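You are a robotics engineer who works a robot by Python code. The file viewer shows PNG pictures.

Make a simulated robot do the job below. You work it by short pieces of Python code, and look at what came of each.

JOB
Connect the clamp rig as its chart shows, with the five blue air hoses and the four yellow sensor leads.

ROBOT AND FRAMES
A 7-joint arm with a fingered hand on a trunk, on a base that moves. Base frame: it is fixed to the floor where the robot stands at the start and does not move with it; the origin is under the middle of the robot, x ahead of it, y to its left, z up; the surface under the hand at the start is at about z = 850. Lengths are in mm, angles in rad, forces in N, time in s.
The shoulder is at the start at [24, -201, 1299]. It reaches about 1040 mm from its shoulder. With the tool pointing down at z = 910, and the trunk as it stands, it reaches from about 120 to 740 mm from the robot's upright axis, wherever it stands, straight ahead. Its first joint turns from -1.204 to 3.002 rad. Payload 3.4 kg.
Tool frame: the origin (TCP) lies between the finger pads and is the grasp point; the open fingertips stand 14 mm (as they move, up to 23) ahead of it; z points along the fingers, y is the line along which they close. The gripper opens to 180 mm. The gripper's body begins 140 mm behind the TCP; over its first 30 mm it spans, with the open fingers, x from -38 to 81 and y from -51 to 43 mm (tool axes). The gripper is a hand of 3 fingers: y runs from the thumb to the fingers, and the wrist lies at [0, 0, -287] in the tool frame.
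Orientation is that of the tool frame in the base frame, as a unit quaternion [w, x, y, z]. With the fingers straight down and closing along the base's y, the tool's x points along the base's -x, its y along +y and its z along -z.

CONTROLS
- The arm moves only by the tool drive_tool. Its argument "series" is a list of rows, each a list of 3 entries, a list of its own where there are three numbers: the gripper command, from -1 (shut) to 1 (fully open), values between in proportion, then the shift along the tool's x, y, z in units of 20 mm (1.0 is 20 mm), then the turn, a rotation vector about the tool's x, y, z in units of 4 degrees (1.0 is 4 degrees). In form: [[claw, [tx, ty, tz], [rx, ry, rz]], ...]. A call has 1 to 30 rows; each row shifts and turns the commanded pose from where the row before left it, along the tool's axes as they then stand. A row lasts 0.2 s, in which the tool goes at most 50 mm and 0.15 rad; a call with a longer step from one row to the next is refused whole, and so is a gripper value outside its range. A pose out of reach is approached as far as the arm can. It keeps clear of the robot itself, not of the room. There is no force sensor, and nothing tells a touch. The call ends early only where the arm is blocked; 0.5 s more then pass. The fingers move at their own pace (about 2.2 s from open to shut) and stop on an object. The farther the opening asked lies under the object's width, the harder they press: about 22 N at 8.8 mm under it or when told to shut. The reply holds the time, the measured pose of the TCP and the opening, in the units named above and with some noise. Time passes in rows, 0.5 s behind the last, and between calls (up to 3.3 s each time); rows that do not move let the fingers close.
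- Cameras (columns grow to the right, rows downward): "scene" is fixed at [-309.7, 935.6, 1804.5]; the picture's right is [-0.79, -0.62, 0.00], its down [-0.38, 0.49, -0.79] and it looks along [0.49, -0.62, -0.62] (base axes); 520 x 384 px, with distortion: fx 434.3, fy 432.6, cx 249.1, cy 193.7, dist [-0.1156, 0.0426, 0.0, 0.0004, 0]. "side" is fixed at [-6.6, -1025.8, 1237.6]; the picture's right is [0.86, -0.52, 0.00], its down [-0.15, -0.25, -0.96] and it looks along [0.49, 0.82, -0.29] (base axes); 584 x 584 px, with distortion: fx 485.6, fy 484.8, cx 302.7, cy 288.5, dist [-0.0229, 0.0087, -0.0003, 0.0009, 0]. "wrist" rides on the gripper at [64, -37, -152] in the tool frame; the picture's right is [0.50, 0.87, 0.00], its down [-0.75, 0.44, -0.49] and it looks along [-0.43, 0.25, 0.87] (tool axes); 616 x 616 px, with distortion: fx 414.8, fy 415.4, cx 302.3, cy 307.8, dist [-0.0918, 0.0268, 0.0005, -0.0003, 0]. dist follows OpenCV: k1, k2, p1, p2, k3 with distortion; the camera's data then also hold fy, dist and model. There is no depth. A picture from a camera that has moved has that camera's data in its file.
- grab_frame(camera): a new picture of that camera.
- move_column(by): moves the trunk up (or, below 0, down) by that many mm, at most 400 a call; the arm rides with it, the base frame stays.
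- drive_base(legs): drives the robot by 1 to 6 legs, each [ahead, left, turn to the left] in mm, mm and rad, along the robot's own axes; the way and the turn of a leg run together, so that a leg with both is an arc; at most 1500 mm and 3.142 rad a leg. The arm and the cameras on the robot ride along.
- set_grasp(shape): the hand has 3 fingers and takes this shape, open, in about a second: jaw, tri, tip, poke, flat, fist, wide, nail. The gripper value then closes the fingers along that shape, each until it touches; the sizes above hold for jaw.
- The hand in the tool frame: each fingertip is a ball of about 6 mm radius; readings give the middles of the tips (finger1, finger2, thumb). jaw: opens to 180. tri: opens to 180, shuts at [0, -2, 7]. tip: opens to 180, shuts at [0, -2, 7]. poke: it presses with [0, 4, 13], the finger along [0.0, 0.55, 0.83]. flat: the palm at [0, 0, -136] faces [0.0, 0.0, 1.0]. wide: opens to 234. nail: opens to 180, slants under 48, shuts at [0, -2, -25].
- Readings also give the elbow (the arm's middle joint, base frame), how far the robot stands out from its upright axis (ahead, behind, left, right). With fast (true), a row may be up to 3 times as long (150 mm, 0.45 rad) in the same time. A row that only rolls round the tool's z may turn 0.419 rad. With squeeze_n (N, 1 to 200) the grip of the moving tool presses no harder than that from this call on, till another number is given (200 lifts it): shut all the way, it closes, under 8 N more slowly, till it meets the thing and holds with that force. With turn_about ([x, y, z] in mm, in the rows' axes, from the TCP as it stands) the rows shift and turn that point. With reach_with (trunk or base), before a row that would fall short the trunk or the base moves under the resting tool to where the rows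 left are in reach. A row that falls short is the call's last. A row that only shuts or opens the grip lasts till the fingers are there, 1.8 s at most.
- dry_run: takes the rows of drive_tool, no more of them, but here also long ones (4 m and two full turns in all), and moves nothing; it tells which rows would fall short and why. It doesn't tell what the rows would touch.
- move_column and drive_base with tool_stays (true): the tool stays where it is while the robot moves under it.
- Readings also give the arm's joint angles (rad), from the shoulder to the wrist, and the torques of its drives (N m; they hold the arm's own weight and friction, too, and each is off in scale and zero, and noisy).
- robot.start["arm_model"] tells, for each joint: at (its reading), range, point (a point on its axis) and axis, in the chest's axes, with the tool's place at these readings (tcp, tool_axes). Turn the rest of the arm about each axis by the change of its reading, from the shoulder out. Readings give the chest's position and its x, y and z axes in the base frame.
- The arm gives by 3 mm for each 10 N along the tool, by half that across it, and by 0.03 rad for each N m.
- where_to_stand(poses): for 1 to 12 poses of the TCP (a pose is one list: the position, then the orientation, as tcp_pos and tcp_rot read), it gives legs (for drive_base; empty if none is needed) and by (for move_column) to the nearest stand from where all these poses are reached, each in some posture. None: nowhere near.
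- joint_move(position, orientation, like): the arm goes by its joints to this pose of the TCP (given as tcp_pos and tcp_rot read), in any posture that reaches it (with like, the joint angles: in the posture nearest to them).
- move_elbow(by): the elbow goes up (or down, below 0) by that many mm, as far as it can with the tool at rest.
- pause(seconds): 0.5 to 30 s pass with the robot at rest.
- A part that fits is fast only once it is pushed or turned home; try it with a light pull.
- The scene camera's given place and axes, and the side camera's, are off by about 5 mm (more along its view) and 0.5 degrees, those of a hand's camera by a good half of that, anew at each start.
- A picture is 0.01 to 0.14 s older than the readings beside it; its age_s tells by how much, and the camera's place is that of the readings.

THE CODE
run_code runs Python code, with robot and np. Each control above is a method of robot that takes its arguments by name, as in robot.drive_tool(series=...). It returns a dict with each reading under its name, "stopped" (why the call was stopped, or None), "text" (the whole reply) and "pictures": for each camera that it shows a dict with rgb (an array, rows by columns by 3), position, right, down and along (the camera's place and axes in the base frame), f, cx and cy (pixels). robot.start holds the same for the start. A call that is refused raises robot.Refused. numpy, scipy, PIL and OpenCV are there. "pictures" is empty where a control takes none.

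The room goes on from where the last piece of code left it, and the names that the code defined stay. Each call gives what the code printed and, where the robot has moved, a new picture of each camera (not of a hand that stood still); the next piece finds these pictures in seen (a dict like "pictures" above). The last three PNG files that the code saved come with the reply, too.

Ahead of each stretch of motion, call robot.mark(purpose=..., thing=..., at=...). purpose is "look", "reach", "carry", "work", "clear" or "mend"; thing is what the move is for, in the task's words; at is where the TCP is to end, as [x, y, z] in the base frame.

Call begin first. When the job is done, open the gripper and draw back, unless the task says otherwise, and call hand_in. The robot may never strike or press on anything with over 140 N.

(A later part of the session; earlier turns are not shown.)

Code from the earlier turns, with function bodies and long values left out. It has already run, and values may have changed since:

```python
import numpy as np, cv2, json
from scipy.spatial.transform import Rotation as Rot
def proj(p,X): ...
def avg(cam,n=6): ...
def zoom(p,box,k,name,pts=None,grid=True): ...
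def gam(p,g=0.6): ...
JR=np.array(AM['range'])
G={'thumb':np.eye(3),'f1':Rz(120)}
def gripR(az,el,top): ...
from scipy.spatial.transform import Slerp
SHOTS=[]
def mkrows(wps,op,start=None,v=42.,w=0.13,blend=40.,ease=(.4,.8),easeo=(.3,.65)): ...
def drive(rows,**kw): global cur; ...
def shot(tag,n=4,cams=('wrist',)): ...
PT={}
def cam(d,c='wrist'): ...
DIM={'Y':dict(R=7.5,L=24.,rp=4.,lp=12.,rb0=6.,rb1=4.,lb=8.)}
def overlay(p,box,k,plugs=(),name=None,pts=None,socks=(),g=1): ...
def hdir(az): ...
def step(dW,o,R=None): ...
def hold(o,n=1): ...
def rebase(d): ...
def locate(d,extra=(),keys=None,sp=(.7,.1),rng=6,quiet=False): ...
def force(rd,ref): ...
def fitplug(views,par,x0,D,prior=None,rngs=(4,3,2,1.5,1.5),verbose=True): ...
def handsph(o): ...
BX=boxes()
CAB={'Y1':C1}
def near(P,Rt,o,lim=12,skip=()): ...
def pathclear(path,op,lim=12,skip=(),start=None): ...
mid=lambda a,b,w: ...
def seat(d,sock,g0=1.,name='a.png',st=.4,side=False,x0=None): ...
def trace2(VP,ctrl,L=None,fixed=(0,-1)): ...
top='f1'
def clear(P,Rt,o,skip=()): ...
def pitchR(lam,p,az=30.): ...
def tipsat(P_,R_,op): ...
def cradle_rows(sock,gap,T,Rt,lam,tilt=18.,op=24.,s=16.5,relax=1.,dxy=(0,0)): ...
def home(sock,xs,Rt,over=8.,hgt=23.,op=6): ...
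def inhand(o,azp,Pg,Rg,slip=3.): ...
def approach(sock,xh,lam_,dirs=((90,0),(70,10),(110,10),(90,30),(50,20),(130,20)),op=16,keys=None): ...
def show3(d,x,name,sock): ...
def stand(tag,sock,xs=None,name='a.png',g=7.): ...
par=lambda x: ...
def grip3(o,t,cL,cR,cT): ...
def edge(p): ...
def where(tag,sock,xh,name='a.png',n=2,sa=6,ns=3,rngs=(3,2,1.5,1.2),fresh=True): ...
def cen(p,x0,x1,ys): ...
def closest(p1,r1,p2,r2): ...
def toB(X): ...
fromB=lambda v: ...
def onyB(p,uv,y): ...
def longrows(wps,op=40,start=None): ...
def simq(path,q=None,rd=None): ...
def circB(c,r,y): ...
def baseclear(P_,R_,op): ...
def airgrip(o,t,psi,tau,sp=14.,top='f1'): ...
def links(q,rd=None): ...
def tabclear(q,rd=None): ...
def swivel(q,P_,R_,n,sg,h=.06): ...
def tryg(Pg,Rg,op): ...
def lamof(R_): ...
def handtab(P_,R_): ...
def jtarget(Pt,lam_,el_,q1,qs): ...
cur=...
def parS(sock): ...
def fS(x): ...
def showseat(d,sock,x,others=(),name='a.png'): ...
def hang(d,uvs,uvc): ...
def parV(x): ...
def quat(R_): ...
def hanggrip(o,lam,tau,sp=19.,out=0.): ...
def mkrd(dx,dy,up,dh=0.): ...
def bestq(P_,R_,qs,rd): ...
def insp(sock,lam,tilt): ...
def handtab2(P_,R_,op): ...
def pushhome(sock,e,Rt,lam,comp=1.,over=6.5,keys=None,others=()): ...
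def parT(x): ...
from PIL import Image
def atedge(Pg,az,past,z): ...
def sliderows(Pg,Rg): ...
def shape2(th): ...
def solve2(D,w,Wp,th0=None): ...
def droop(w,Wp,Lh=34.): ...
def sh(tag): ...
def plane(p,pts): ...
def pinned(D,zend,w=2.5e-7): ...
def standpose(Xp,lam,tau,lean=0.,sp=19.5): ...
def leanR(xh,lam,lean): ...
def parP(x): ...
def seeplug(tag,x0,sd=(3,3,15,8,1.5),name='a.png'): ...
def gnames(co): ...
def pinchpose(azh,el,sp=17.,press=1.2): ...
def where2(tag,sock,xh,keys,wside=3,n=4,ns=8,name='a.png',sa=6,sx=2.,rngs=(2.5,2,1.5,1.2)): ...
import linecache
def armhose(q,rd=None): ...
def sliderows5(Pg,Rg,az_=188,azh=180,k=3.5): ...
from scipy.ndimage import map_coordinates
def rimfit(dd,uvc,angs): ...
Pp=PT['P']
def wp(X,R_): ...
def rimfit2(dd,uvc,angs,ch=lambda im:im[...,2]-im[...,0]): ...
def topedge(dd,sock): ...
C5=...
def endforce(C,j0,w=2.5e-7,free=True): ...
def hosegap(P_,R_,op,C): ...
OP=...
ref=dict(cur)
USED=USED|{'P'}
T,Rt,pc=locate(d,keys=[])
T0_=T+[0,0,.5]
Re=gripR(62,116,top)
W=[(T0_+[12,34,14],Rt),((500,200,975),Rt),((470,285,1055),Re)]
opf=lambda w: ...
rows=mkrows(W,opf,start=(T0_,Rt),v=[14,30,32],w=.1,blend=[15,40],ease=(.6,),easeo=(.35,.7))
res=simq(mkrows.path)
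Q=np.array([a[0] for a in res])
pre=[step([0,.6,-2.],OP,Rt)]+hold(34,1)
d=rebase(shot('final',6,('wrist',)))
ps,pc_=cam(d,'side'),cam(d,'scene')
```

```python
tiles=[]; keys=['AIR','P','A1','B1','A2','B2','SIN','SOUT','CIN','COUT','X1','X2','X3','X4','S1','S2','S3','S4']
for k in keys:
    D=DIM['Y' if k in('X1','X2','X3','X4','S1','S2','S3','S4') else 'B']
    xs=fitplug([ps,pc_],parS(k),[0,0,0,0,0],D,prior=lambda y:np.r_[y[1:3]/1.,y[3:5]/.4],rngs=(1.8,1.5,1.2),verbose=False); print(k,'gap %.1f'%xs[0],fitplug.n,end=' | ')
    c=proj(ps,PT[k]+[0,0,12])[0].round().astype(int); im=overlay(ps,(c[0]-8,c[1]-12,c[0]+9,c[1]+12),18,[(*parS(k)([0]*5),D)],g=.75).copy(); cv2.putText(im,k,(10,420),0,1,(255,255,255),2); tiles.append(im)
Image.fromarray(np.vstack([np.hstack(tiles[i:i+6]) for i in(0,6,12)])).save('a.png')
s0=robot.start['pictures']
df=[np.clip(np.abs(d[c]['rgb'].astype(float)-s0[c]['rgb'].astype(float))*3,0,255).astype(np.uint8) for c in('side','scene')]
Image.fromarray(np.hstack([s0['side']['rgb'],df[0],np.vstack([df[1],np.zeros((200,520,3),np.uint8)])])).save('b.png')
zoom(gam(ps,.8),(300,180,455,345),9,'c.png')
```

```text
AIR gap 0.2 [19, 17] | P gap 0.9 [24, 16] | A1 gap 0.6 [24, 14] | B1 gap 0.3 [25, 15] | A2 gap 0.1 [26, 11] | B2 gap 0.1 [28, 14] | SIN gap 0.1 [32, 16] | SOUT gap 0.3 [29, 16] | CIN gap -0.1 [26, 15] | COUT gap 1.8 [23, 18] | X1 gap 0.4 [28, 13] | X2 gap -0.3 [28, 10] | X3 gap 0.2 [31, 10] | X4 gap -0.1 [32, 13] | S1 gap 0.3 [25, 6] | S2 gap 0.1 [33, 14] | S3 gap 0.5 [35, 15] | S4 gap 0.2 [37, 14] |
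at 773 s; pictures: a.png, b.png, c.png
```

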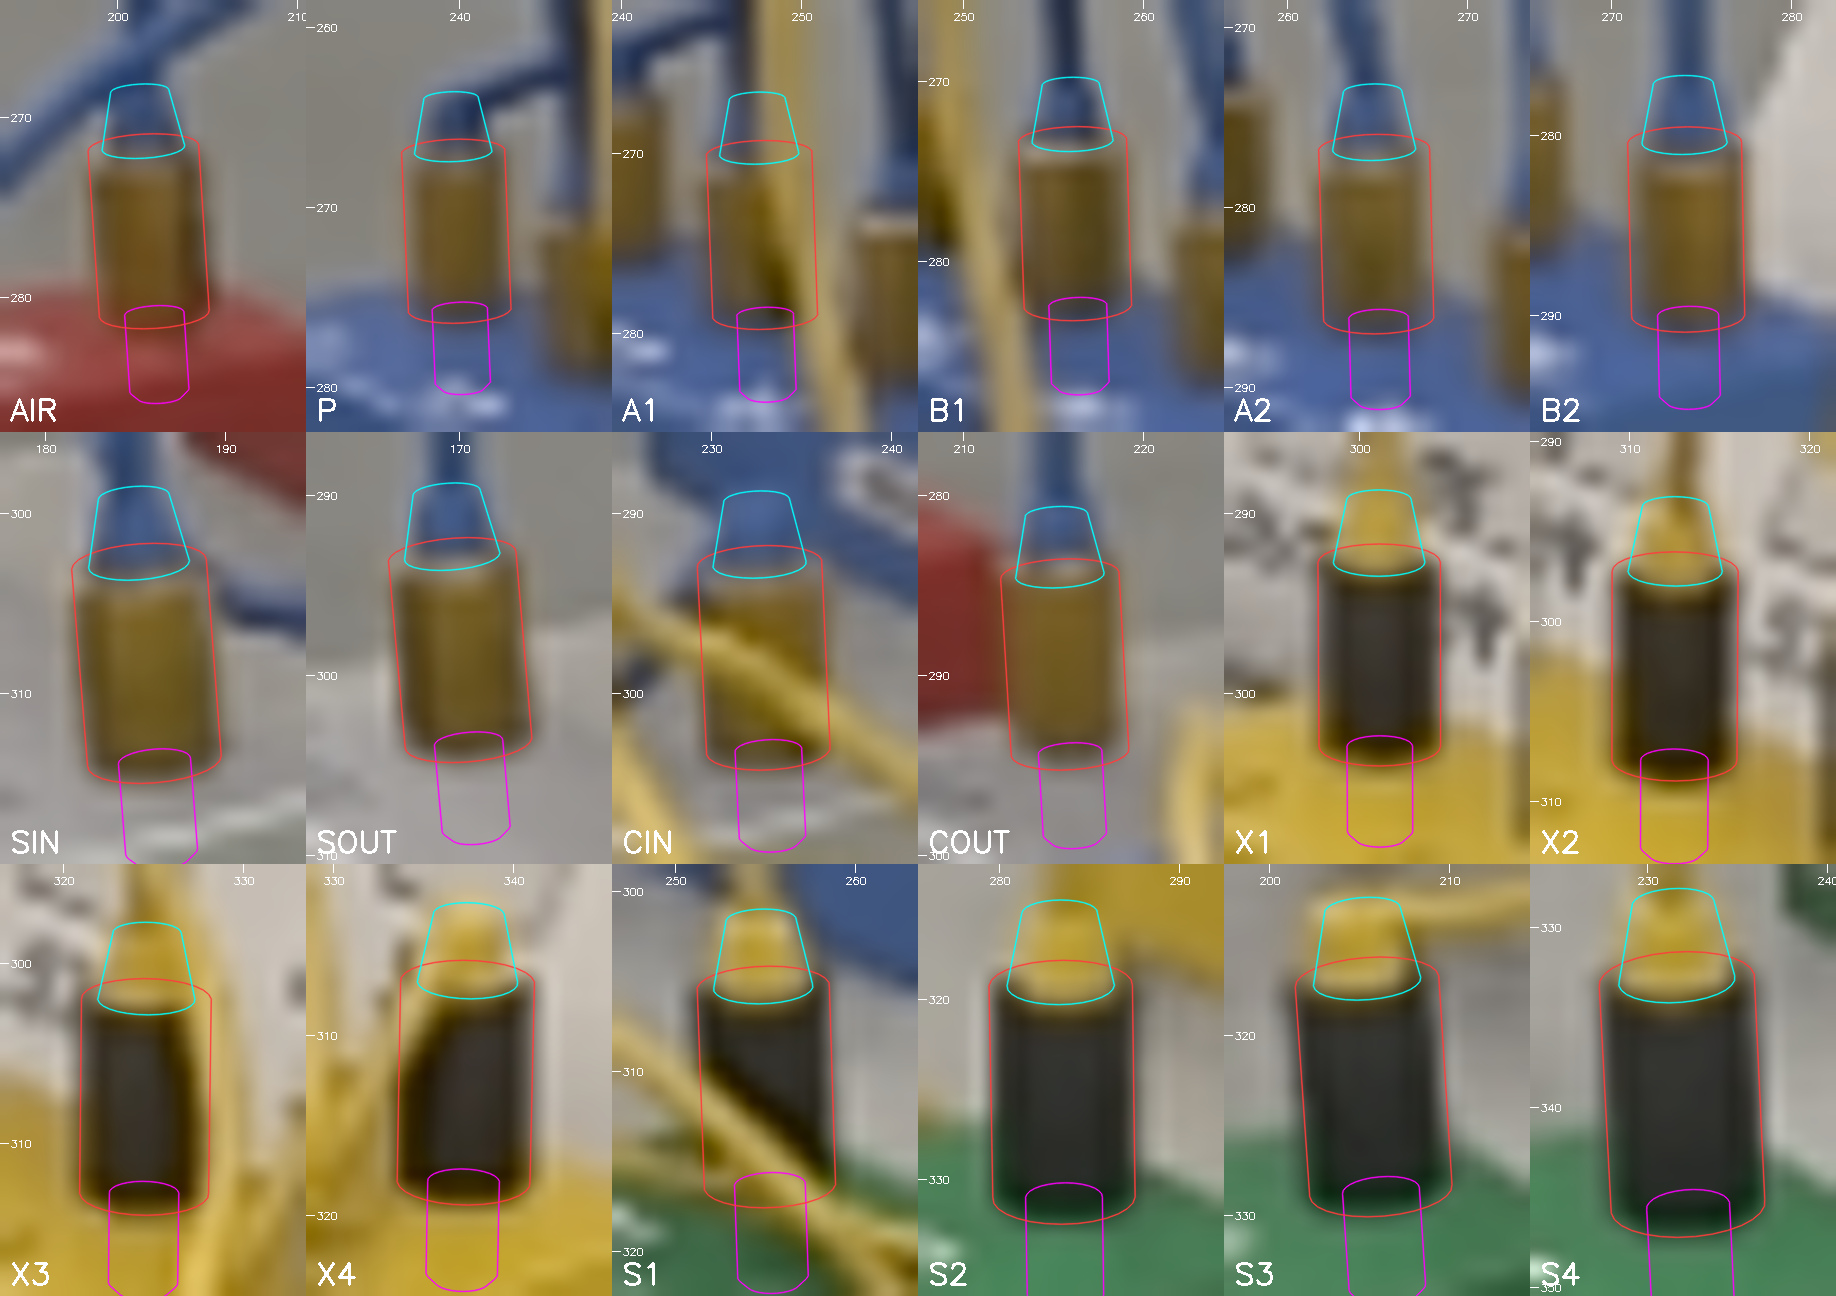

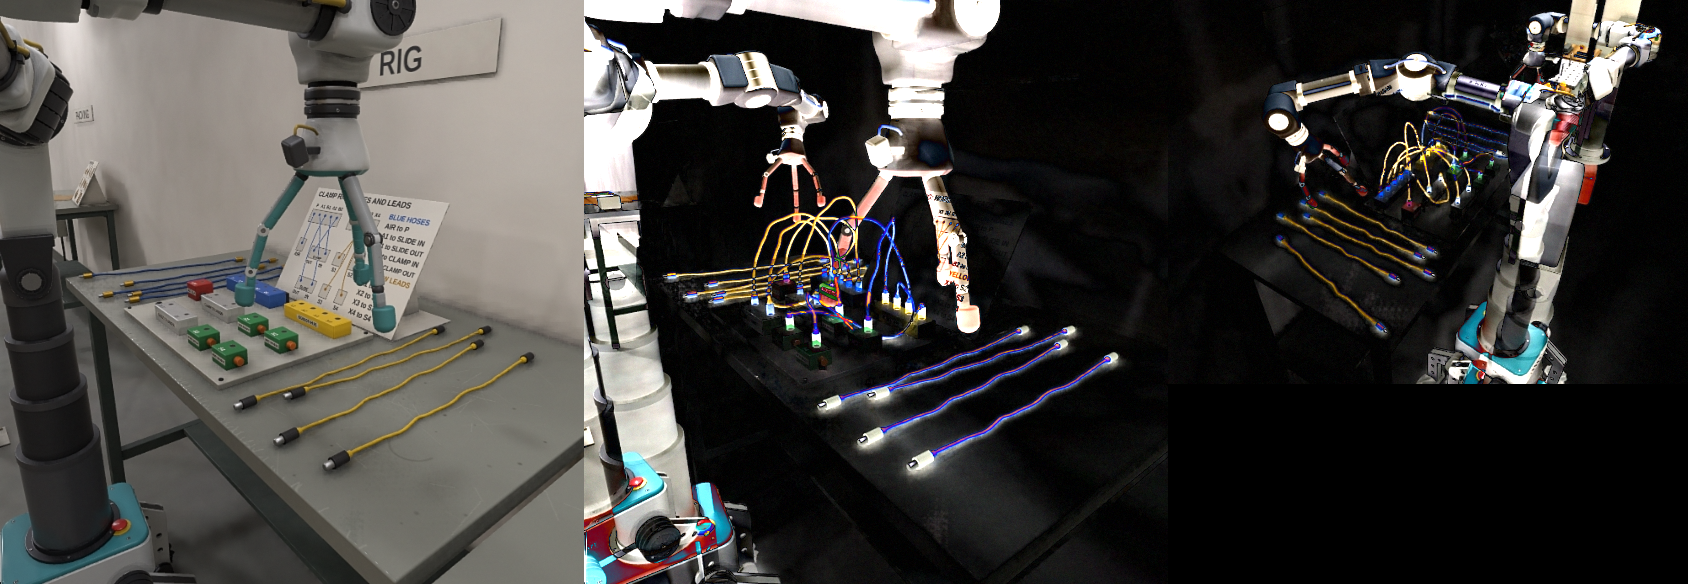

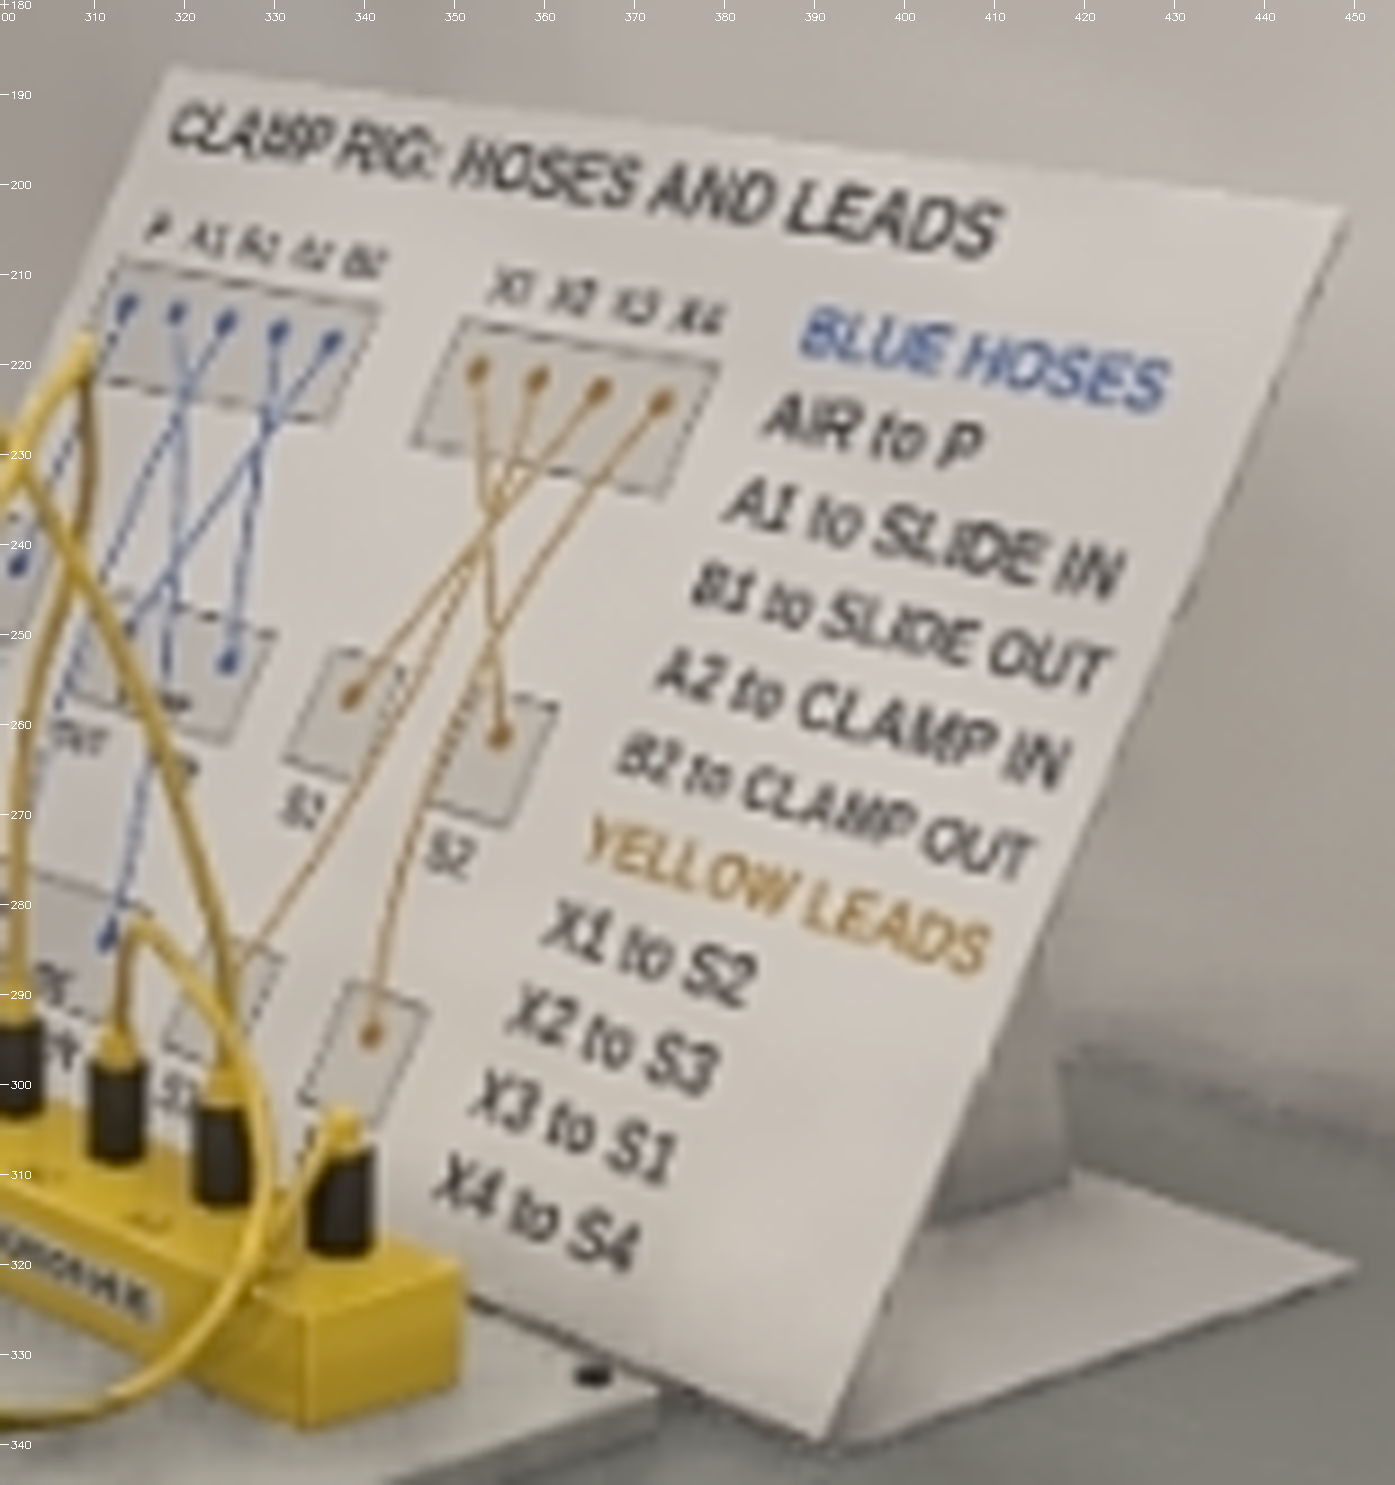

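```python
print({k:np.round(PT[k],1).tolist() for k in('COUT','CIN','SIN','SOUT')})
tags=[s['tag'] for s in SHOTS]; i0=[i for i,t_ in enumerate(tags) if 'COUT' in t_]; print([(i,tags[i]) for i in i0])
def edges2(dd,sock):
    ps=cam(dd,'side'); c=proj(ps,PT[sock]+[0,0,23.6])[0]; b=proj(ps,PT[sock])[0]; im=dd['side']['rgb'].astype(float); rb=im[...,0]-im[...,2]
    rows_=np.arange(c[1]-5,b[1]+5,.05); v=np.mean([map_coordinates(rb,[rows_,np.interp(rows_,[c[1],b[1]],[c[0],b[0]])+dx],order=1) for dx in(-.7,0,.7)],0)
    pk=np.median(v[(rows_>c[1]+2.5)&(rows_<b[1]-2.5)]); lo1=v[:30].mean(); lo2=v[-30:].mean()
    a=np.where(v>(pk+lo1)/2)[0]; e_=np.where(v>(pk+lo2)/2)[0]
    return round(float(c[1]-rows_[a[0]]),2),round(float(b[1]-rows_[e_[-1]]),2),round(pk)
for i in range(i0[0],len(SHOTS)):
    s=SHOTS[i]
    if 'side' in s and (i<i0[-1]+32 or i%8==0 or i==len(SHOTS)-1):
        try: print(i,s['tag'],edges2(s,'COUT'),end=' ; ')
        except Exception as ex: pass
print()
for k in('SIN','SOUT','CIN','COUT','B2','A2','B1','P','AIR'): print(k,edges2(d,k))
```

```text
{'COUT': [367.6, -12.1, 896.8], 'CIN': [376.2, -91.5, 896.7], 'SIN': [266.9, -103.6, 896.8], 'SOUT': [258.2, -24.2, 896.8]}
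[(81, 'COUT_hover'), (82, 'COUT_near'), (83, 'COUT_home'), (84, 'COUT_left')]
81 COUT_hover (1.05, 2.12, 12) ; 82 COUT_near (4.85, 4.17, 10) ; 83 COUT_home (0.35, -4.98, -10) ; 84 COUT_left (-0.35, -0.08, 70) ; 85 H1_lie (-0.35, -0.08, 70) ; 86 H1f_pre (-0.4, -0.08, 68) ; 87 H1f_grip (-0.4, -0.08, 69) ; 88 B2_hover (-0.4, -0.08, 68) ; 89 B2_slip (-0.4, -0.13, 68) ; 90 B2_strad (-0.45, -0.08, 69) ; 91 B2_off (-0.45, -0.13, 69) ; 92 H1_str (-0.3, -0.08, 70) ; 93 H1_pinch (-0.35, -0.13, 70) ; 94 H1_lift (-0.25, -0.13, 69) ; 95 H1_eye (-0.25, -0.13, 69) ; 96 H1_hang (-0.3, -0.13, 69) ; 97 H1_hang2 (-0.4, -0.08, 70) ; 98 H1_hang3 (-0.4, -0.08, 70) ; 99 H1_hang4 (-0.45, -0.13, 70) ; 100 H1_hang5 (-0.4, -0.08, 70) ; 101 H1_hang6 (-0.4, -0.08, 70) ; 102 H1_hang6 (-0.4, -0.08, 70) ; 103 H1_hang6 (-0.4, -0.13, 70) ; 104 H1_hang7 (-0.4, -0.08, 70) ; 105 H1_hang8 (-0.4, -0.13, 69) ; 106 H1_hang9 (-0.4, -0.13, 69) ; 107 H1_drop (-0.4, -0.08, 69) ; 108 H1_miss (-0.4, -0.08, 69) ; 109 H1_h10 (-0.35, -0.08, 68) ; 110 H1_h11 (-0.4, -0.13, 69) ; 111 H1_h12 (-0.4, -0.18, 69) ; 112 H1_h12 (-0.4, -0.08, 70) ; 113 H1_h12 (-0.4, -0.13, 70) ; 114 H1_h13 (-0.4, -0.13, 70) ; 115 H1_h14 (-0.4, -0.13, 70) ; 120 H1_down (0.6, 0.37, 70) ; 128 B2_near (0.55, 0.37, 67) ; 136 H1_over (0.95, 0.57, 71) ; 144 H1_grip4 (0.9, 0.52, 69) ; 152 B2_cr3 (0.85, 0.57, 68) ; 160 A2_l2 (0.75, 0.52, 67) ; 168 A2_hover4 (0.8, 0.52, 68) ; 176 blk (0.75, 0.52, 67) ; 184 A2_home2 (0.75, 0.52, 65) ; 192 CIN_hover (0.2, 0.37, 57) ; 200 H3n_over4 (0.75, 0.47, 67) ; 216 H4n_pre (0.7, 0.42, 67) ; 224 H4f_pre (0.7, 0.47, 66) ; 232 H4f_back (0.7, 0.47, 66) ; 240 H4f_lean2 (0.65, 0.47, 68) ; 248 H4f_mid (0.65, 0.42, 66) ; 256 B1_upright (0.65, 0.47, 65) ; 264 H5n_grip (0.7, 0.47, 67) ; 272 P_hover (0.65, 0.47, 68) ; 280 P_pull (0.65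, 0.47, 67) ; 281 final (0.65, 0.47, 68) ; 
SIN (-0.7, -0.33, 70)
SOUT (-0.35, -0.15, 65)
CIN (-0.7, 0.34, 94)
COUT (0.65, 0.47, 68)
B2 (-0.85, -0.51, 66)
A2 (-0.45, -0.33, 58)
B1 (-0.35, -0.15, 49)
P (-0.6, -0.2, 59)
AIR (-0.35, -4.99, 65)
at 773 s; pictures: none, as the robot has not moved
```

```python
def prof(dd,sock):
    ps=cam(dd,'side'); c=proj(ps,PT[sock]+[0,0,23.6])[0]; b=proj(ps,PT[sock])[0]; im=dd['side']['rgb'].astype(float).sum(2)/3
    rows_=np.arange(c[1]-3,b[1]+4,.05); v=np.mean([map_coordinates(im,[rows_,np.interp(rows_,[c[1],b[1]],[c[0],b[0]])+dx],order=1) for dx in(-1,0,1)],0)
    pk=np.median(v[(rows_>c[1]+3)&(rows_<b[1]-2.5)]); hi1=v[:70].max(); hi2=v[-30:].mean(); sc=(b[1]-c[1])/23.6
    a=np.where((v<(pk+hi1)/2)&(rows_>c[1]-1))[0]; e_=np.where(v<(pk+hi2)/2)[0]
    return round(float(c[1]-rows_[a[0]])/sc,1),round(float(b[1]-rows_[e_[-1]])/sc,1)
for k in('X1','X2','X3','X4','S1','S2','S3','S4'):
    ii=[i for i,t_ in enumerate(tags) if t_.startswith(k+'_')]; out=[]
    for i in list(range(ii[-1],ii[-1]+4))+list(range(ii[-1]+10,len(SHOTS),30))+[len(SHOTS)-1]:
        if 'side' in SHOTS[i]:
            try: out.append('%d:%s'%(i,prof(SHOTS[i],k)))
            except Exception: pass
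    print(k,[tags[i] for i in ii],'\n    ',' '.join(out))
print(tags[114:122],list(G))
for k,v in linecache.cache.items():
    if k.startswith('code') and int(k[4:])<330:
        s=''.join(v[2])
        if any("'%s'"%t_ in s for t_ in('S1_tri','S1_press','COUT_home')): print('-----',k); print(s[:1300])
```

```text
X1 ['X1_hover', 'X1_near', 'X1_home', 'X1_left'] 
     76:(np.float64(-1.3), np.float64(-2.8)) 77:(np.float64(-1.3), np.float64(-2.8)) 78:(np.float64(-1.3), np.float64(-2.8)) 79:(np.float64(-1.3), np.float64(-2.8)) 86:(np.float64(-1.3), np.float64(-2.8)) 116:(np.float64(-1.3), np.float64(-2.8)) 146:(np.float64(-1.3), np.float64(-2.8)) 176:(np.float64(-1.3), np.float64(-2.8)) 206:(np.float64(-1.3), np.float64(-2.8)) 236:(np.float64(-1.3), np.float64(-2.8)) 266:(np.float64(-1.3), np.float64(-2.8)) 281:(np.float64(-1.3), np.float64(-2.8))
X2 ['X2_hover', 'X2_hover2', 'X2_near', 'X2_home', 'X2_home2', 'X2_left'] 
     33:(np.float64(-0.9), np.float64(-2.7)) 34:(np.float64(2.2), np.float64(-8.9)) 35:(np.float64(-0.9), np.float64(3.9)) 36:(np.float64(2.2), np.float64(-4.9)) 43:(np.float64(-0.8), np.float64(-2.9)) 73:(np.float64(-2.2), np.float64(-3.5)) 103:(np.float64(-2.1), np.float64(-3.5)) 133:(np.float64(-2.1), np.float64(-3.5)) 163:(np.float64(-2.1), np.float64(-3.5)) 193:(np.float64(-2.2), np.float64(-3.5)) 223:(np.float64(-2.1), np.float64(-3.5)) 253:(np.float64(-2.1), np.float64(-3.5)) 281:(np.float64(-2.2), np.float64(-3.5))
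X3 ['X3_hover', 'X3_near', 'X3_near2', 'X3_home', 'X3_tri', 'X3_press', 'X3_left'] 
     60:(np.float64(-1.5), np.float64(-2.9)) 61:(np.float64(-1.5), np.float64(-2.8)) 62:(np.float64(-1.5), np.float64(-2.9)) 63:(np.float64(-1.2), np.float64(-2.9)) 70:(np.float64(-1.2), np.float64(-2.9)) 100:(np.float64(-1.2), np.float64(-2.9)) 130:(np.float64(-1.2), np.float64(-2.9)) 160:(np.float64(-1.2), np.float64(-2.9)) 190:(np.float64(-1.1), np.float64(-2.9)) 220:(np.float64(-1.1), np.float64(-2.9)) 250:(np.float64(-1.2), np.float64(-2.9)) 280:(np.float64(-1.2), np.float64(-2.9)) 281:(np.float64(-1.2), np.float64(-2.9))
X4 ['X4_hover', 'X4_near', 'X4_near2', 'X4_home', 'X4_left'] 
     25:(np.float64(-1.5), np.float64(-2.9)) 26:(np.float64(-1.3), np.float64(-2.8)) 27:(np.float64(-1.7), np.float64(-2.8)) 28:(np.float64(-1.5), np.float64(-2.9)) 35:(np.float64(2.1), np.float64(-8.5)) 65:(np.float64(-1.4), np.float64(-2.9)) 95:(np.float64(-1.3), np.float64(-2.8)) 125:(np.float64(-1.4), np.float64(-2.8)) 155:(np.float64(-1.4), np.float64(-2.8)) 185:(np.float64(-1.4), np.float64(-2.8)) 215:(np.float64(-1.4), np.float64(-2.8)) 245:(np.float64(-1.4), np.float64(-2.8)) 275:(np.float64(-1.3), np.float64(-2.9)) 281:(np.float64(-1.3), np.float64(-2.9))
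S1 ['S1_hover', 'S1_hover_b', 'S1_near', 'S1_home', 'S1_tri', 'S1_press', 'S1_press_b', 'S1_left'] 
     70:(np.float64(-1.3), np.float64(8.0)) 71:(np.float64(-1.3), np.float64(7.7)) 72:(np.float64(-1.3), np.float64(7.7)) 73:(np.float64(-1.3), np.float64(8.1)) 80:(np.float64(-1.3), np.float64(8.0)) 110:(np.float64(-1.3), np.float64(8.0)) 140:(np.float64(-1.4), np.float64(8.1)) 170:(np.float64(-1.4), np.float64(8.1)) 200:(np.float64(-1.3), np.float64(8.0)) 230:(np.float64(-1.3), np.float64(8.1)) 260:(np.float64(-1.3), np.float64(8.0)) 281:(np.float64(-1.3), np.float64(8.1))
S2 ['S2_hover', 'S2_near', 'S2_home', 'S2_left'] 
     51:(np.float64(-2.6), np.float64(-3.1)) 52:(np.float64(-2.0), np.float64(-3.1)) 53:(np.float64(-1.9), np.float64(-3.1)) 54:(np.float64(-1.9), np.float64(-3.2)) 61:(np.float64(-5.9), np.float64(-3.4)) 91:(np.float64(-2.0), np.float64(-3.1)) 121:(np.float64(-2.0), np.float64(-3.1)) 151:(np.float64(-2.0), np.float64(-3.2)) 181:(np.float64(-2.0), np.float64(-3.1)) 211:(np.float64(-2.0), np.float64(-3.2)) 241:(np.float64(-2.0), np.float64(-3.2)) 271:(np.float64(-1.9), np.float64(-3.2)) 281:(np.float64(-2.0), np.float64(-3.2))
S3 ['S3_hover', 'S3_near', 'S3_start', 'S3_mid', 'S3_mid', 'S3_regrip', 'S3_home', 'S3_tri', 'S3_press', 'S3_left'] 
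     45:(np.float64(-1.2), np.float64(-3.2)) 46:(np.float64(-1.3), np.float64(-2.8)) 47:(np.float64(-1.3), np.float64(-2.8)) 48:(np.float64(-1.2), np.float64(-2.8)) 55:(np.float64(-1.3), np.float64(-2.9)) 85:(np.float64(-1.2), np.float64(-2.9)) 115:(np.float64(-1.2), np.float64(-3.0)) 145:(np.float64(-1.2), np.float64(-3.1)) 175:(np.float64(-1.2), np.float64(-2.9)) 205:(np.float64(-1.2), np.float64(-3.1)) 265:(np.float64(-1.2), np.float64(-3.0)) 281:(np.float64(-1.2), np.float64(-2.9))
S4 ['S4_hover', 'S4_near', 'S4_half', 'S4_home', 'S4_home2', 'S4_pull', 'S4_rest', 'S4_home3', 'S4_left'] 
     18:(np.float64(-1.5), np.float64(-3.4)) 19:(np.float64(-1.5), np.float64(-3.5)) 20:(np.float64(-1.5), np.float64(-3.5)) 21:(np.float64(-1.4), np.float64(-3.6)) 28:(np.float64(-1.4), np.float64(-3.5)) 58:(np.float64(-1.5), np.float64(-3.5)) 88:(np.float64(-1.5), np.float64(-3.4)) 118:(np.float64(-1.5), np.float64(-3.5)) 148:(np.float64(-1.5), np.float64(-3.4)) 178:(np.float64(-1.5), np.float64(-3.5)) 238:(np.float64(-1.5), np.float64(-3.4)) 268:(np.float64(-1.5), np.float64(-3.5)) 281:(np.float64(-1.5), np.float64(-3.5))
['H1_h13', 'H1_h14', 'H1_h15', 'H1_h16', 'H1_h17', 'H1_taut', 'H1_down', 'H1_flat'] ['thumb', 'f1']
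at 773 s; pictures: none, as the robot has not moved
```

```python
pw=cam(d,'wrist')
Image.fromarray(np.hstack([zoom(gam(pc_,.65),(200,115,310,215),7,None,np.vstack([proj(pc_,CAB[k][::4]) for k in('H1','H2','H3','H4','H5')])),zoom(gam(ps,.8),(160,190,290,310),6,None,np.vstack([proj(ps,CAB[k][::4]) for k in('H1','H2','H3','H4','H5')]))[:700]])).save('a.png')
zoom(gam(pw,.8),(0,170,320,540),4,'b.png',np.vstack([proj(pw,CAB[k][::4]) for k in('H1','H2','H3','H4','H5')]))
print(CAB['H2'][::8].round().tolist())
Cq=PT['COUT']; oc=Cq+[0,0,2.]; out=[]
def hang2(o,lam,tau,tp,sp=17.5):
    Rg=gripR(lam,90+tau,tp); c=o+[0,0,sp]; Rf=Rg@G[tp]; r=11.8; cen=Rf@[0,0,6.]; low=Rf@[0,r/2,6.]; c[2]-=low[2]-cen[2]; return c-cen,Rg
for tp in('thumb','f1'):
  for lam in range(70,240,10):
    for tau in(20,27,34):
        Pg,Rg=hang2(oc,lam,tau,tp); c=near(Pg,Rg,28,60,skip=('plugCOUT','cl','clrod')); c.pop('~H1',None); k=list(c)[0]; h1=near(Pg,Rg,28,60).get('~H1')
        out.append((c[k][0],tp,lam,tau,[(kk,v) for kk,v in list(c.items())[:3]],h1))
for o_ in sorted(out,key=lambda a:-a[0])[:24]: print(o_)
print(list(BX))
```

```text
[[493.0, -14.0, 928.0], [485.0, -5.0, 954.0], [465.0, 6.0, 968.0], [439.0, 17.0, 974.0], [410.0, 27.0, 973.0], [383.0, 35.0, 968.0], [358.0, 43.0, 956.0], [335.0, 49.0, 939.0], [316.0, 43.0, 920.0], [302.0, 24.0, 904.0], [298.0, -3.0, 894.0], [303.0, -31.0, 889.0], [317.0, -56.0, 891.0], [337.0, -76.0, 897.0], [359.0, -88.0, 911.0]]
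(2.3, 'thumb', 110, 34, [('~H2', (2.3, 'f1m')), ('~H5', (5.1, 'f1p')), ('air', (12.0, 'thm'))], (13.4, 'f2d'))
(2.3, 'f1', 110, 34, [('~H2', (2.3, 'f2m')), ('~H5', (5.1, 'f2p')), ('air', (12.0, 'f1m'))], (13.4, 'thd'))
(0.8, 'thumb', 100, 27, [('~H5', (0.8, 'palm')), ('~H2', (7.3, 'thm')), ('~H4', (12.7, 'palm'))], (13.8, 'f1d'))
(0.8, 'f1', 100, 27, [('~H5', (0.8, 'palm')), ('~H2', (7.3, 'f1m')), ('~H4', (12.7, 'palm'))], (13.8, 'f2d'))
(-1.3, 'thumb', 110, 27, [('~H2', (-1.3, 'thm')), ('~H5', (11.0, 'f1p')), ('~H4', (13.1, 'palm'))], (13.8, 'f1d'))
(-1.3, 'f1', 110, 27, [('~H2', (-1.3, 'f1m')), ('~H5', (11.0, 'f2p')), ('~H4', (13.1, 'palm'))], (13.8, 'f2d'))
(-1.6, 'thumb', 100, 34, [('~H5', (-1.6, 'f1p')), ('~H2', (7.6, 'f1m')), ('plugAIR', (10.1, 'thp'))], (13.4, 'f1d'))
(-1.6, 'f1', 100, 34, [('~H5', (-1.6, 'f2p')), ('~H2', (7.6, 'f2m')), ('plugAIR', (10.1, 'f1p'))], (13.4, 'f2d'))
(-1.7, 'thumb', 130, 27, [('~H2', (-1.7, 'thm')), ('~H4', (2.5, 'palm')), ('~H5', (19.1, 'f1p'))], (13.8, 'f1d'))
(-1.7, 'f1', 130, 27, [('~H2', (-1.7, 'f1m')), ('~H4', (2.5, 'palm')), ('~H5', (19.1, 'f2p'))], (13.8, 'f2d'))
(-4.2, 'thumb', 90, 34, [('~H5', (-4.2, 'palm')), ('plugAIR', (0.8, 'thp')), ('air', (11.1, 'thm'))], (13.4, 'f1d'))
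(-4.2, 'f1', 90, 34, [('~H5', (-4.2, 'palm')), ('plugAIR', (0.8, 'f1p')), ('air', (11.1, 'f1m'))], (13.4, 'thd'))
(-4.4, 'thumb', 120, 34, [('~H2', (-4.4, 'thm')), ('~H5', (11.2, 'f1p')), ('air', (16.4, 'thm'))], (13.4, 'f1d'))
(-4.4, 'thumb', 140, 27, [('~H4', (-4.4, 'palm')), ('~H2', (-3.3, 'f1m')), ('~H5', (21.7, 'f1p'))], (13.8, 'f2d'))
(-4.4, 'f1', 120, 34, [('~H2', (-4.4, 'f1m')), ('~H5', (11.2, 'f2p')), ('air', (16.4, 'f1m'))], (13.4, 'f2d'))
(-4.4, 'f1', 140, 27, [('~H4', (-4.4, 'palm')), ('~H2', (-3.3, 'f2m')), ('~H5', (21.7, 'f2p'))], (13.8, 'thd'))
(-5.2, 'thumb', 150, 34, [('~H2', (-5.2, 'f1m')), ('~H4', (-0.0, 'f2p')), ('~H5', (22.6, 'f1p'))], (13.4, 'f2d'))
(-5.2, 'f1', 150, 34, [('~H2', (-5.2, 'f2m')), ('~H4', (-0.0, 'thp')), ('~H5', (22.6, 'f2p'))], (13.4, 'thd'))
(-5.5, 'thumb', 220, 34, [('~H3', (-5.5, 'palm')), ('~H4', (8.5, 'f1p')), ('~H2', (14.0, 'thm'))], (13.4, 'f2d'))
(-5.5, 'f1', 220, 34, [('~H3', (-5.5, 'palm')), ('~H4', (8.5, 'f2p')), ('~H2', (14.0, 'f1m'))], (13.4, 'thd'))
(-5.8, 'thumb', 140, 34, [('~H2', (-5.8, 'f1m')), ('~H4', (8.7, 'f2p')), ('~H5', (20.0, 'f1p'))], (13.4, 'f1d'))
(-5.8, 'f1', 140, 34, [('~H2', (-5.8, 'f2m')), ('~H4', (8.7, 'thp')), ('~H5', (20.0, 'f2p'))], (13.4, 'f2d'))
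(-6.0, 'thumb', 110, 20, [('~H4', (-6.0, 'palm')), ('~H2', (-5.5, 'thm')), ('~H5', (9.8, 'palm'))], (12.4, 'f1p'))
(-6.0, 'f1', 110, 20, [('~H4', (-6.0, 'palm')), ('~H2', (-5.5, 'f1m')), ('~H5', (9.8, 'palm'))], (12.4, 'f2p'))
['S1', 'S1nub', 'S2', 'S2nub', 'S3', 'S3nub', 'S4', 'S4nub', 'hub', 'man', 'cl', 'sl', 'air', 'clrod', 'slrod', 'plate']
at 773 s; pictures: a.png, b.png
```

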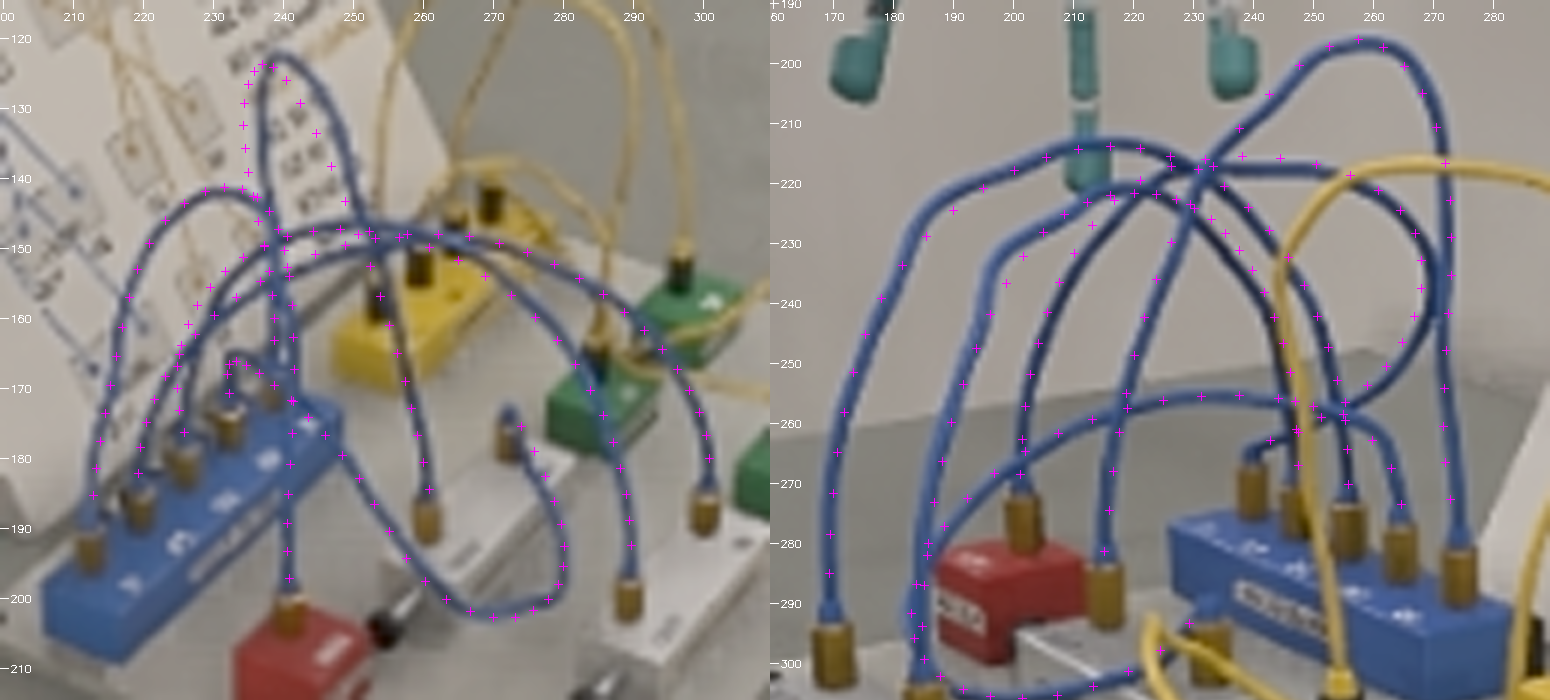

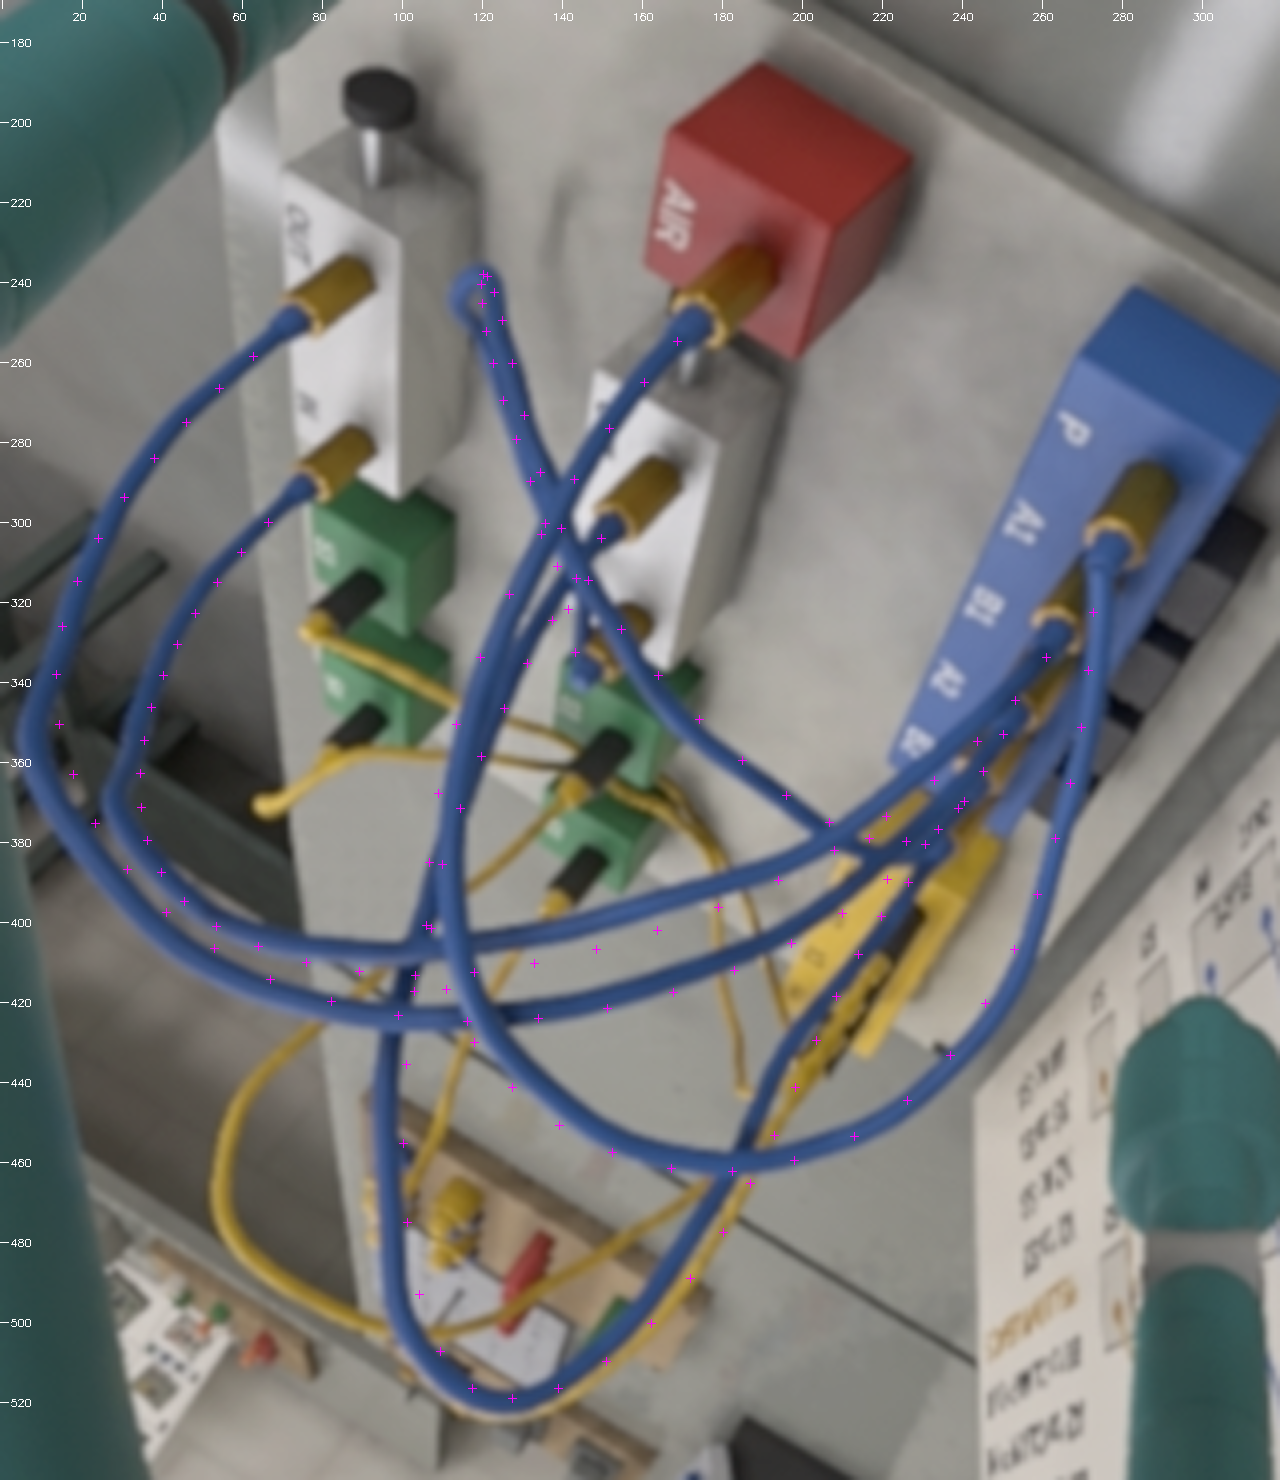

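```python
C_=[(260.7,184),(259,174),(256.5,162),(254,151),(250.5,140),(248,131),(243.5,124.5),(239.5,122.3),(237.3,127),(237,137),(238,148),(238.5,160)]
S_=[(215.5,277),(216.5,265),(219,252),(223,240),(228,227),(232,217),(238,210.5),(245,204),(251,198.5),(258,196.3),(266,198.5),(270.5,206),(272,217),(272,232),(271.7,247),(272.7,262),(274,275)]
W_=[(146,309),(138,320),(128,338),(117,362),(108,390),(101,410),(97,435),(96,462),(98,490),(105,510),(122,520),(142,515),(160,498),(178,470),(192,440),(208,417),(222,397)]
CAB['H1']=trace2([(pc_,C_),(ps,S_),(pw,W_)],[Cq+[0,0,33.6],(374,-11,975),(388,-10,1020),(408,-12,1060),(438,-20,1095),(470,-32,1115),(492,-42,1090),(497,-47,1035),(497,-51,980),PT['B2']+[0,0,31.6]],L=425); print(CAB['H1'][:60:8].round().tolist())
tp='thumb'; T,R=d['T'],d['R']; best=[]
for lam in(118,125,132):
  for tau in(27,31):
    Pg,Rg=hang2(oc,lam,tau,tp,19.3)
    for az_ in(125,135,145):
      for sl in(.7,.9,1.15):
        u=hdir(az_)+[0,0,sl]; path=[(Pg+u*s,Rg) for s in np.arange(130,-1,-6.5)]
        cl={}
        for P_,R_ in path:
            for k,v in clear(P_,R_,30,('table','plate','cl','plugCOUT')).items():
                if k not in cl or v[0]<cl[k][0]: cl[k]=v
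        # the tips must pass over the low loop
        tz=min((np.linalg.norm(tipsat(P_,R_,30)[:,None]-CAB['H2'][None],axis=2).min()-8.6) for P_,R_ in path); j=np.argmin([np.linalg.norm((tipsat(P_,R_,30)[2]-CAB['H2'])[:,:2],axis=1).min() for P_,R_ in path]); tt=tipsat(*path[j],30)[2]; over=tt[2]-CAB['H2'][np.linalg.norm((tt-CAB['H2'])[:,:2],axis=1).argmin(),2]
        h2=cl.pop('~H2'); srt=sorted(cl.items(),key=lambda kv:kv[1][0])[:3]; best.append((min(srt[0][1][0],tz if over>0 else -tz-20),lam,tau,az_,sl,srt,round(tz,1),round(over),h2))
for b in sorted(best,key=lambda a:-a[0])[:10]: print(b)
```

```text
length 429.0 cost 30
[[368.0, -12.0, 930.0], [372.0, -10.0, 959.0], [379.0, -11.0, 987.0], [388.0, -12.0, 1014.0], [399.0, -15.0, 1041.0], [412.0, -18.0, 1066.0], [428.0, -25.0, 1089.0], [449.0, -34.0, 1108.0]]
(3.6, 118, 31, 135, 0.7, [('~H5', (3.6, 'f1p')), ('~H4', (5.3, 'f2p')), ('~H1', (6.3, 'f1d'))], np.float64(3.9), 22, (-7.4, 'thd'))
(2.5, 118, 31, 135, 0.9, [('~H4', (2.5, 'f2p')), ('~H5', (3.1, 'f1p')), ('~H1', (5.8, 'f1d'))], np.float64(7.9), 33, (-8.0, 'thm'))
(2.0, 118, 27, 135, 0.7, [('~H4', (2.0, 'f2p')), ('~H5', (4.8, 'f1p')), ('~H1', (6.2, 'f1d'))], np.float64(4.7), 23, (-8.1, 'thm'))
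(0.9, 125, 31, 135, 0.7, [('~H4', (0.9, 'f2p')), ('~H5', (4.1, 'f1p')), ('~H1', (7.9, 'f1d'))], np.float64(5.4), 24, (-7.8, 'thm'))
(0.2, 118, 31, 145, 0.7, [('~H4', (0.2, 'f2p')), ('~H1', (3.1, 'f1d')), ('clrod', (8.0, 'thd'))], np.float64(10.7), 31, (-6.4, 'thm'))
(-0.2, 118, 31, 135, 1.15, [('~H4', (-0.2, 'f2p')), ('~H5', (2.8, 'f1p')), ('~H1', (5.1, 'f1d'))], np.float64(11.6), 48, (-8.8, 'thm'))
(-0.6, 118, 27, 135, 0.9, [('~H4', (-0.6, 'f2p')), ('~H5', (4.5, 'f1p')), ('~H1', (5.6, 'f1d'))], np.float64(8.3), 35, (-8.7, 'thm'))
(-0.7, 132, 31, 125, 0.9, [('~H4', (-0.7, 'f2p')), ('~H5', (-0.3, 'f1p')), ('clrod', (8.5, 'thd'))], np.float64(2.6), 29, (-4.8, 'f1m'))
(-1.4, 125, 31, 135, 0.9, [('~H4', (-1.4, 'f2p')), ('~H5', (3.5, 'f1p')), ('~H1', (7.4, 'f1d'))], np.float64(9.5), 36, (-7.0, 'thm'))
(-1.6, 125, 27, 135, 0.7, [('~H4', (-1.6, 'f2p')), ('~H5', (4.5, 'f1p')), ('~H1', (7.8, 'f1d'))], np.float64(6.0), 26, (-6.0, 'thm'))
at 773 s; pictures: none, as the robot has not moved
```

```python
from scipy.optimize import minimize
def mkp(z):
    Pg,Rg=hang2(oc,z[0],z[1],tp,19.3)
    return [(Pg+z[2:5],gripR(z[5],90+z[6],tp)),(Pg+z[7:10],gripR(z[10],90+z[11],tp)),(Pg,Rg)]
def dense(Wp,n=9):
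    o_=[]
    for a,b in zip(Wp[:-1],Wp[1:]):
        sl_=Slerp([0,1],Rot.from_matrix([a[1],b[1]])); o_+=[(a[0]*(1-w)+b[0]*w,sl_(w).as_matrix()) for w in np.linspace(0,1,n,endpoint=False)]
    return o_+[Wp[-1]]
S30,N30=handsph(29); isth=np.array([n.startswith('th') for n in N30])
def gaps(path):
    g={}
    for P_,R_ in path:
        C=P_+S30[:,:3]@R_.T
        for k in('H1','H3','H4','H5','H2'):
            dv=np.linalg.norm(C[:,None]-CAB[k][None,::2],axis=2).min(1)-2.6-S30[:,3]; g.setdefault(k,[]).append(dv[~isth].min() if k=='H2' else dv.min())
        tt=tipsat(P_,R_,29)[2]; j=np.linalg.norm((tt-CAB['H2'][20:75])[:,:2],axis=1); g.setdefault('over',[]).append(max(tt[2]-CAB['H2'][20:75][j.argmin(),2]-12,j.min()*1.2-12))
    return {k:np.array(v) for k,v in g.items()}
z0=np.array([118,30,-105,105,100,118,33,-42,42,46,118,32.])
def cost(z):
    g=gaps(dense(mkp(z),7)); return sum((np.clip(12-v,0,None)**2).sum()*w for v,w in zip(g.values(),(.7,1,1,1,.4,1)))+.3*(z[1]-27)**2*8+.004*((z[2:5]-z0[2:5])**2).sum()+.01*((z[7:10]-z0[7:10])**2).sum()+.05*((z[[5,10]]-z[0])**2).sum()+.1*((z[[6,11]]-z[1])**2).sum()
r=minimize(cost,z0,method='Powell',options=dict(maxfev=900,xtol=.3,ftol=1e-2)); z=r.x; print(z.round(1),r.fun,{k:round(float(v.min()),1) for k,v in gaps(dense(mkp(z),14)).items()})
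Wa=mkp(z); Pg,Rg=Wa[-1]; print(near(Pg,Rg,26,14),near(Pg-[0,0,3],Rg,12,14))
W=[((385,275,1050),mid(R,Wa[0][1],.4)),((268,190,1035),mid(R,Wa[0][1],.9)),Wa[0],Wa[1]]
opf=lambda w:float(np.interp(w,[0,.45],[140,29]))
rows=mkrows(W,opf,start=(T,R),v=[34,36,30,18],w=.12,blend=[50,45,25],ease=(.4,.8),easeo=(.35,.7)); print(len(rows),pathclear(mkrows.path,opf,20))
res=simq(mkrows.path+[(Pg,Rg)]); Q=np.array([a[0] for a in res]); print(round(max(a[1] for a in res),1),res[-1][0].round(2),np.minimum(Q-JR[:,0],JR[:,1]-Q).min(0).round(2),min((armhose(a[0])[::-1] for a in res)),res[-1][2].round())
print(robot.dry_run(series=rows+longrows([(Pg-[0,0,10],Rg)],26,start=Wa[1]))['text'])
```

```text
[ 110.6   26.7 -105.   105.   100.   110.6   26.7  -47.    39.5   46.5  100.8   29.8] 248.17685517825896 {'H1': 0.9, 'H3': 31.5, 'H4': 7.8, 'H5': 9.8, 'H2': 9.3, 'over': 4.3}
{'~H2': (-3.0, 'thm'), 'plugCOUT': (3.0, 'thd'), 'cl': (3.2, 'thd'), 'clrod': (10.5, 'thd'), '~H4': (11.5, 'palm'), '~H5': (11.6, 'f1p'), '~H1': (13.5, 'f1d')} {'~H2': (-5.1, 'thm'), 'plugCOUT': (-3.2, 'thd'), 'cl': (3.3, 'thd'), '~H1': (10.2, 'f1d'), '~H5': (11.2, 'palm'), '~H4': (12.3, 'palm'), 'clrod': (12.6, 'thd')}
21 {'~H2': (13.4, 'thd', 20), '~H5': (16.0, 'f1p', 20)}
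0.0 [ 1.9   0.89 -2.36  1.98 -1.87  1.38 -0.54] [1.   0.57 0.21 0.32 0.99 0.18 0.75] (59, 'H4') [ 272. -174. 1387.]
every row is in reach
fingertips at the last pose, as now bent (base frame): [[458.0, -24.0, 926.0], [304.0, -81.0, 926.0], [337.0, 67.0, 861.0]]
at 773 s; pictures: scene, wrist, side
```

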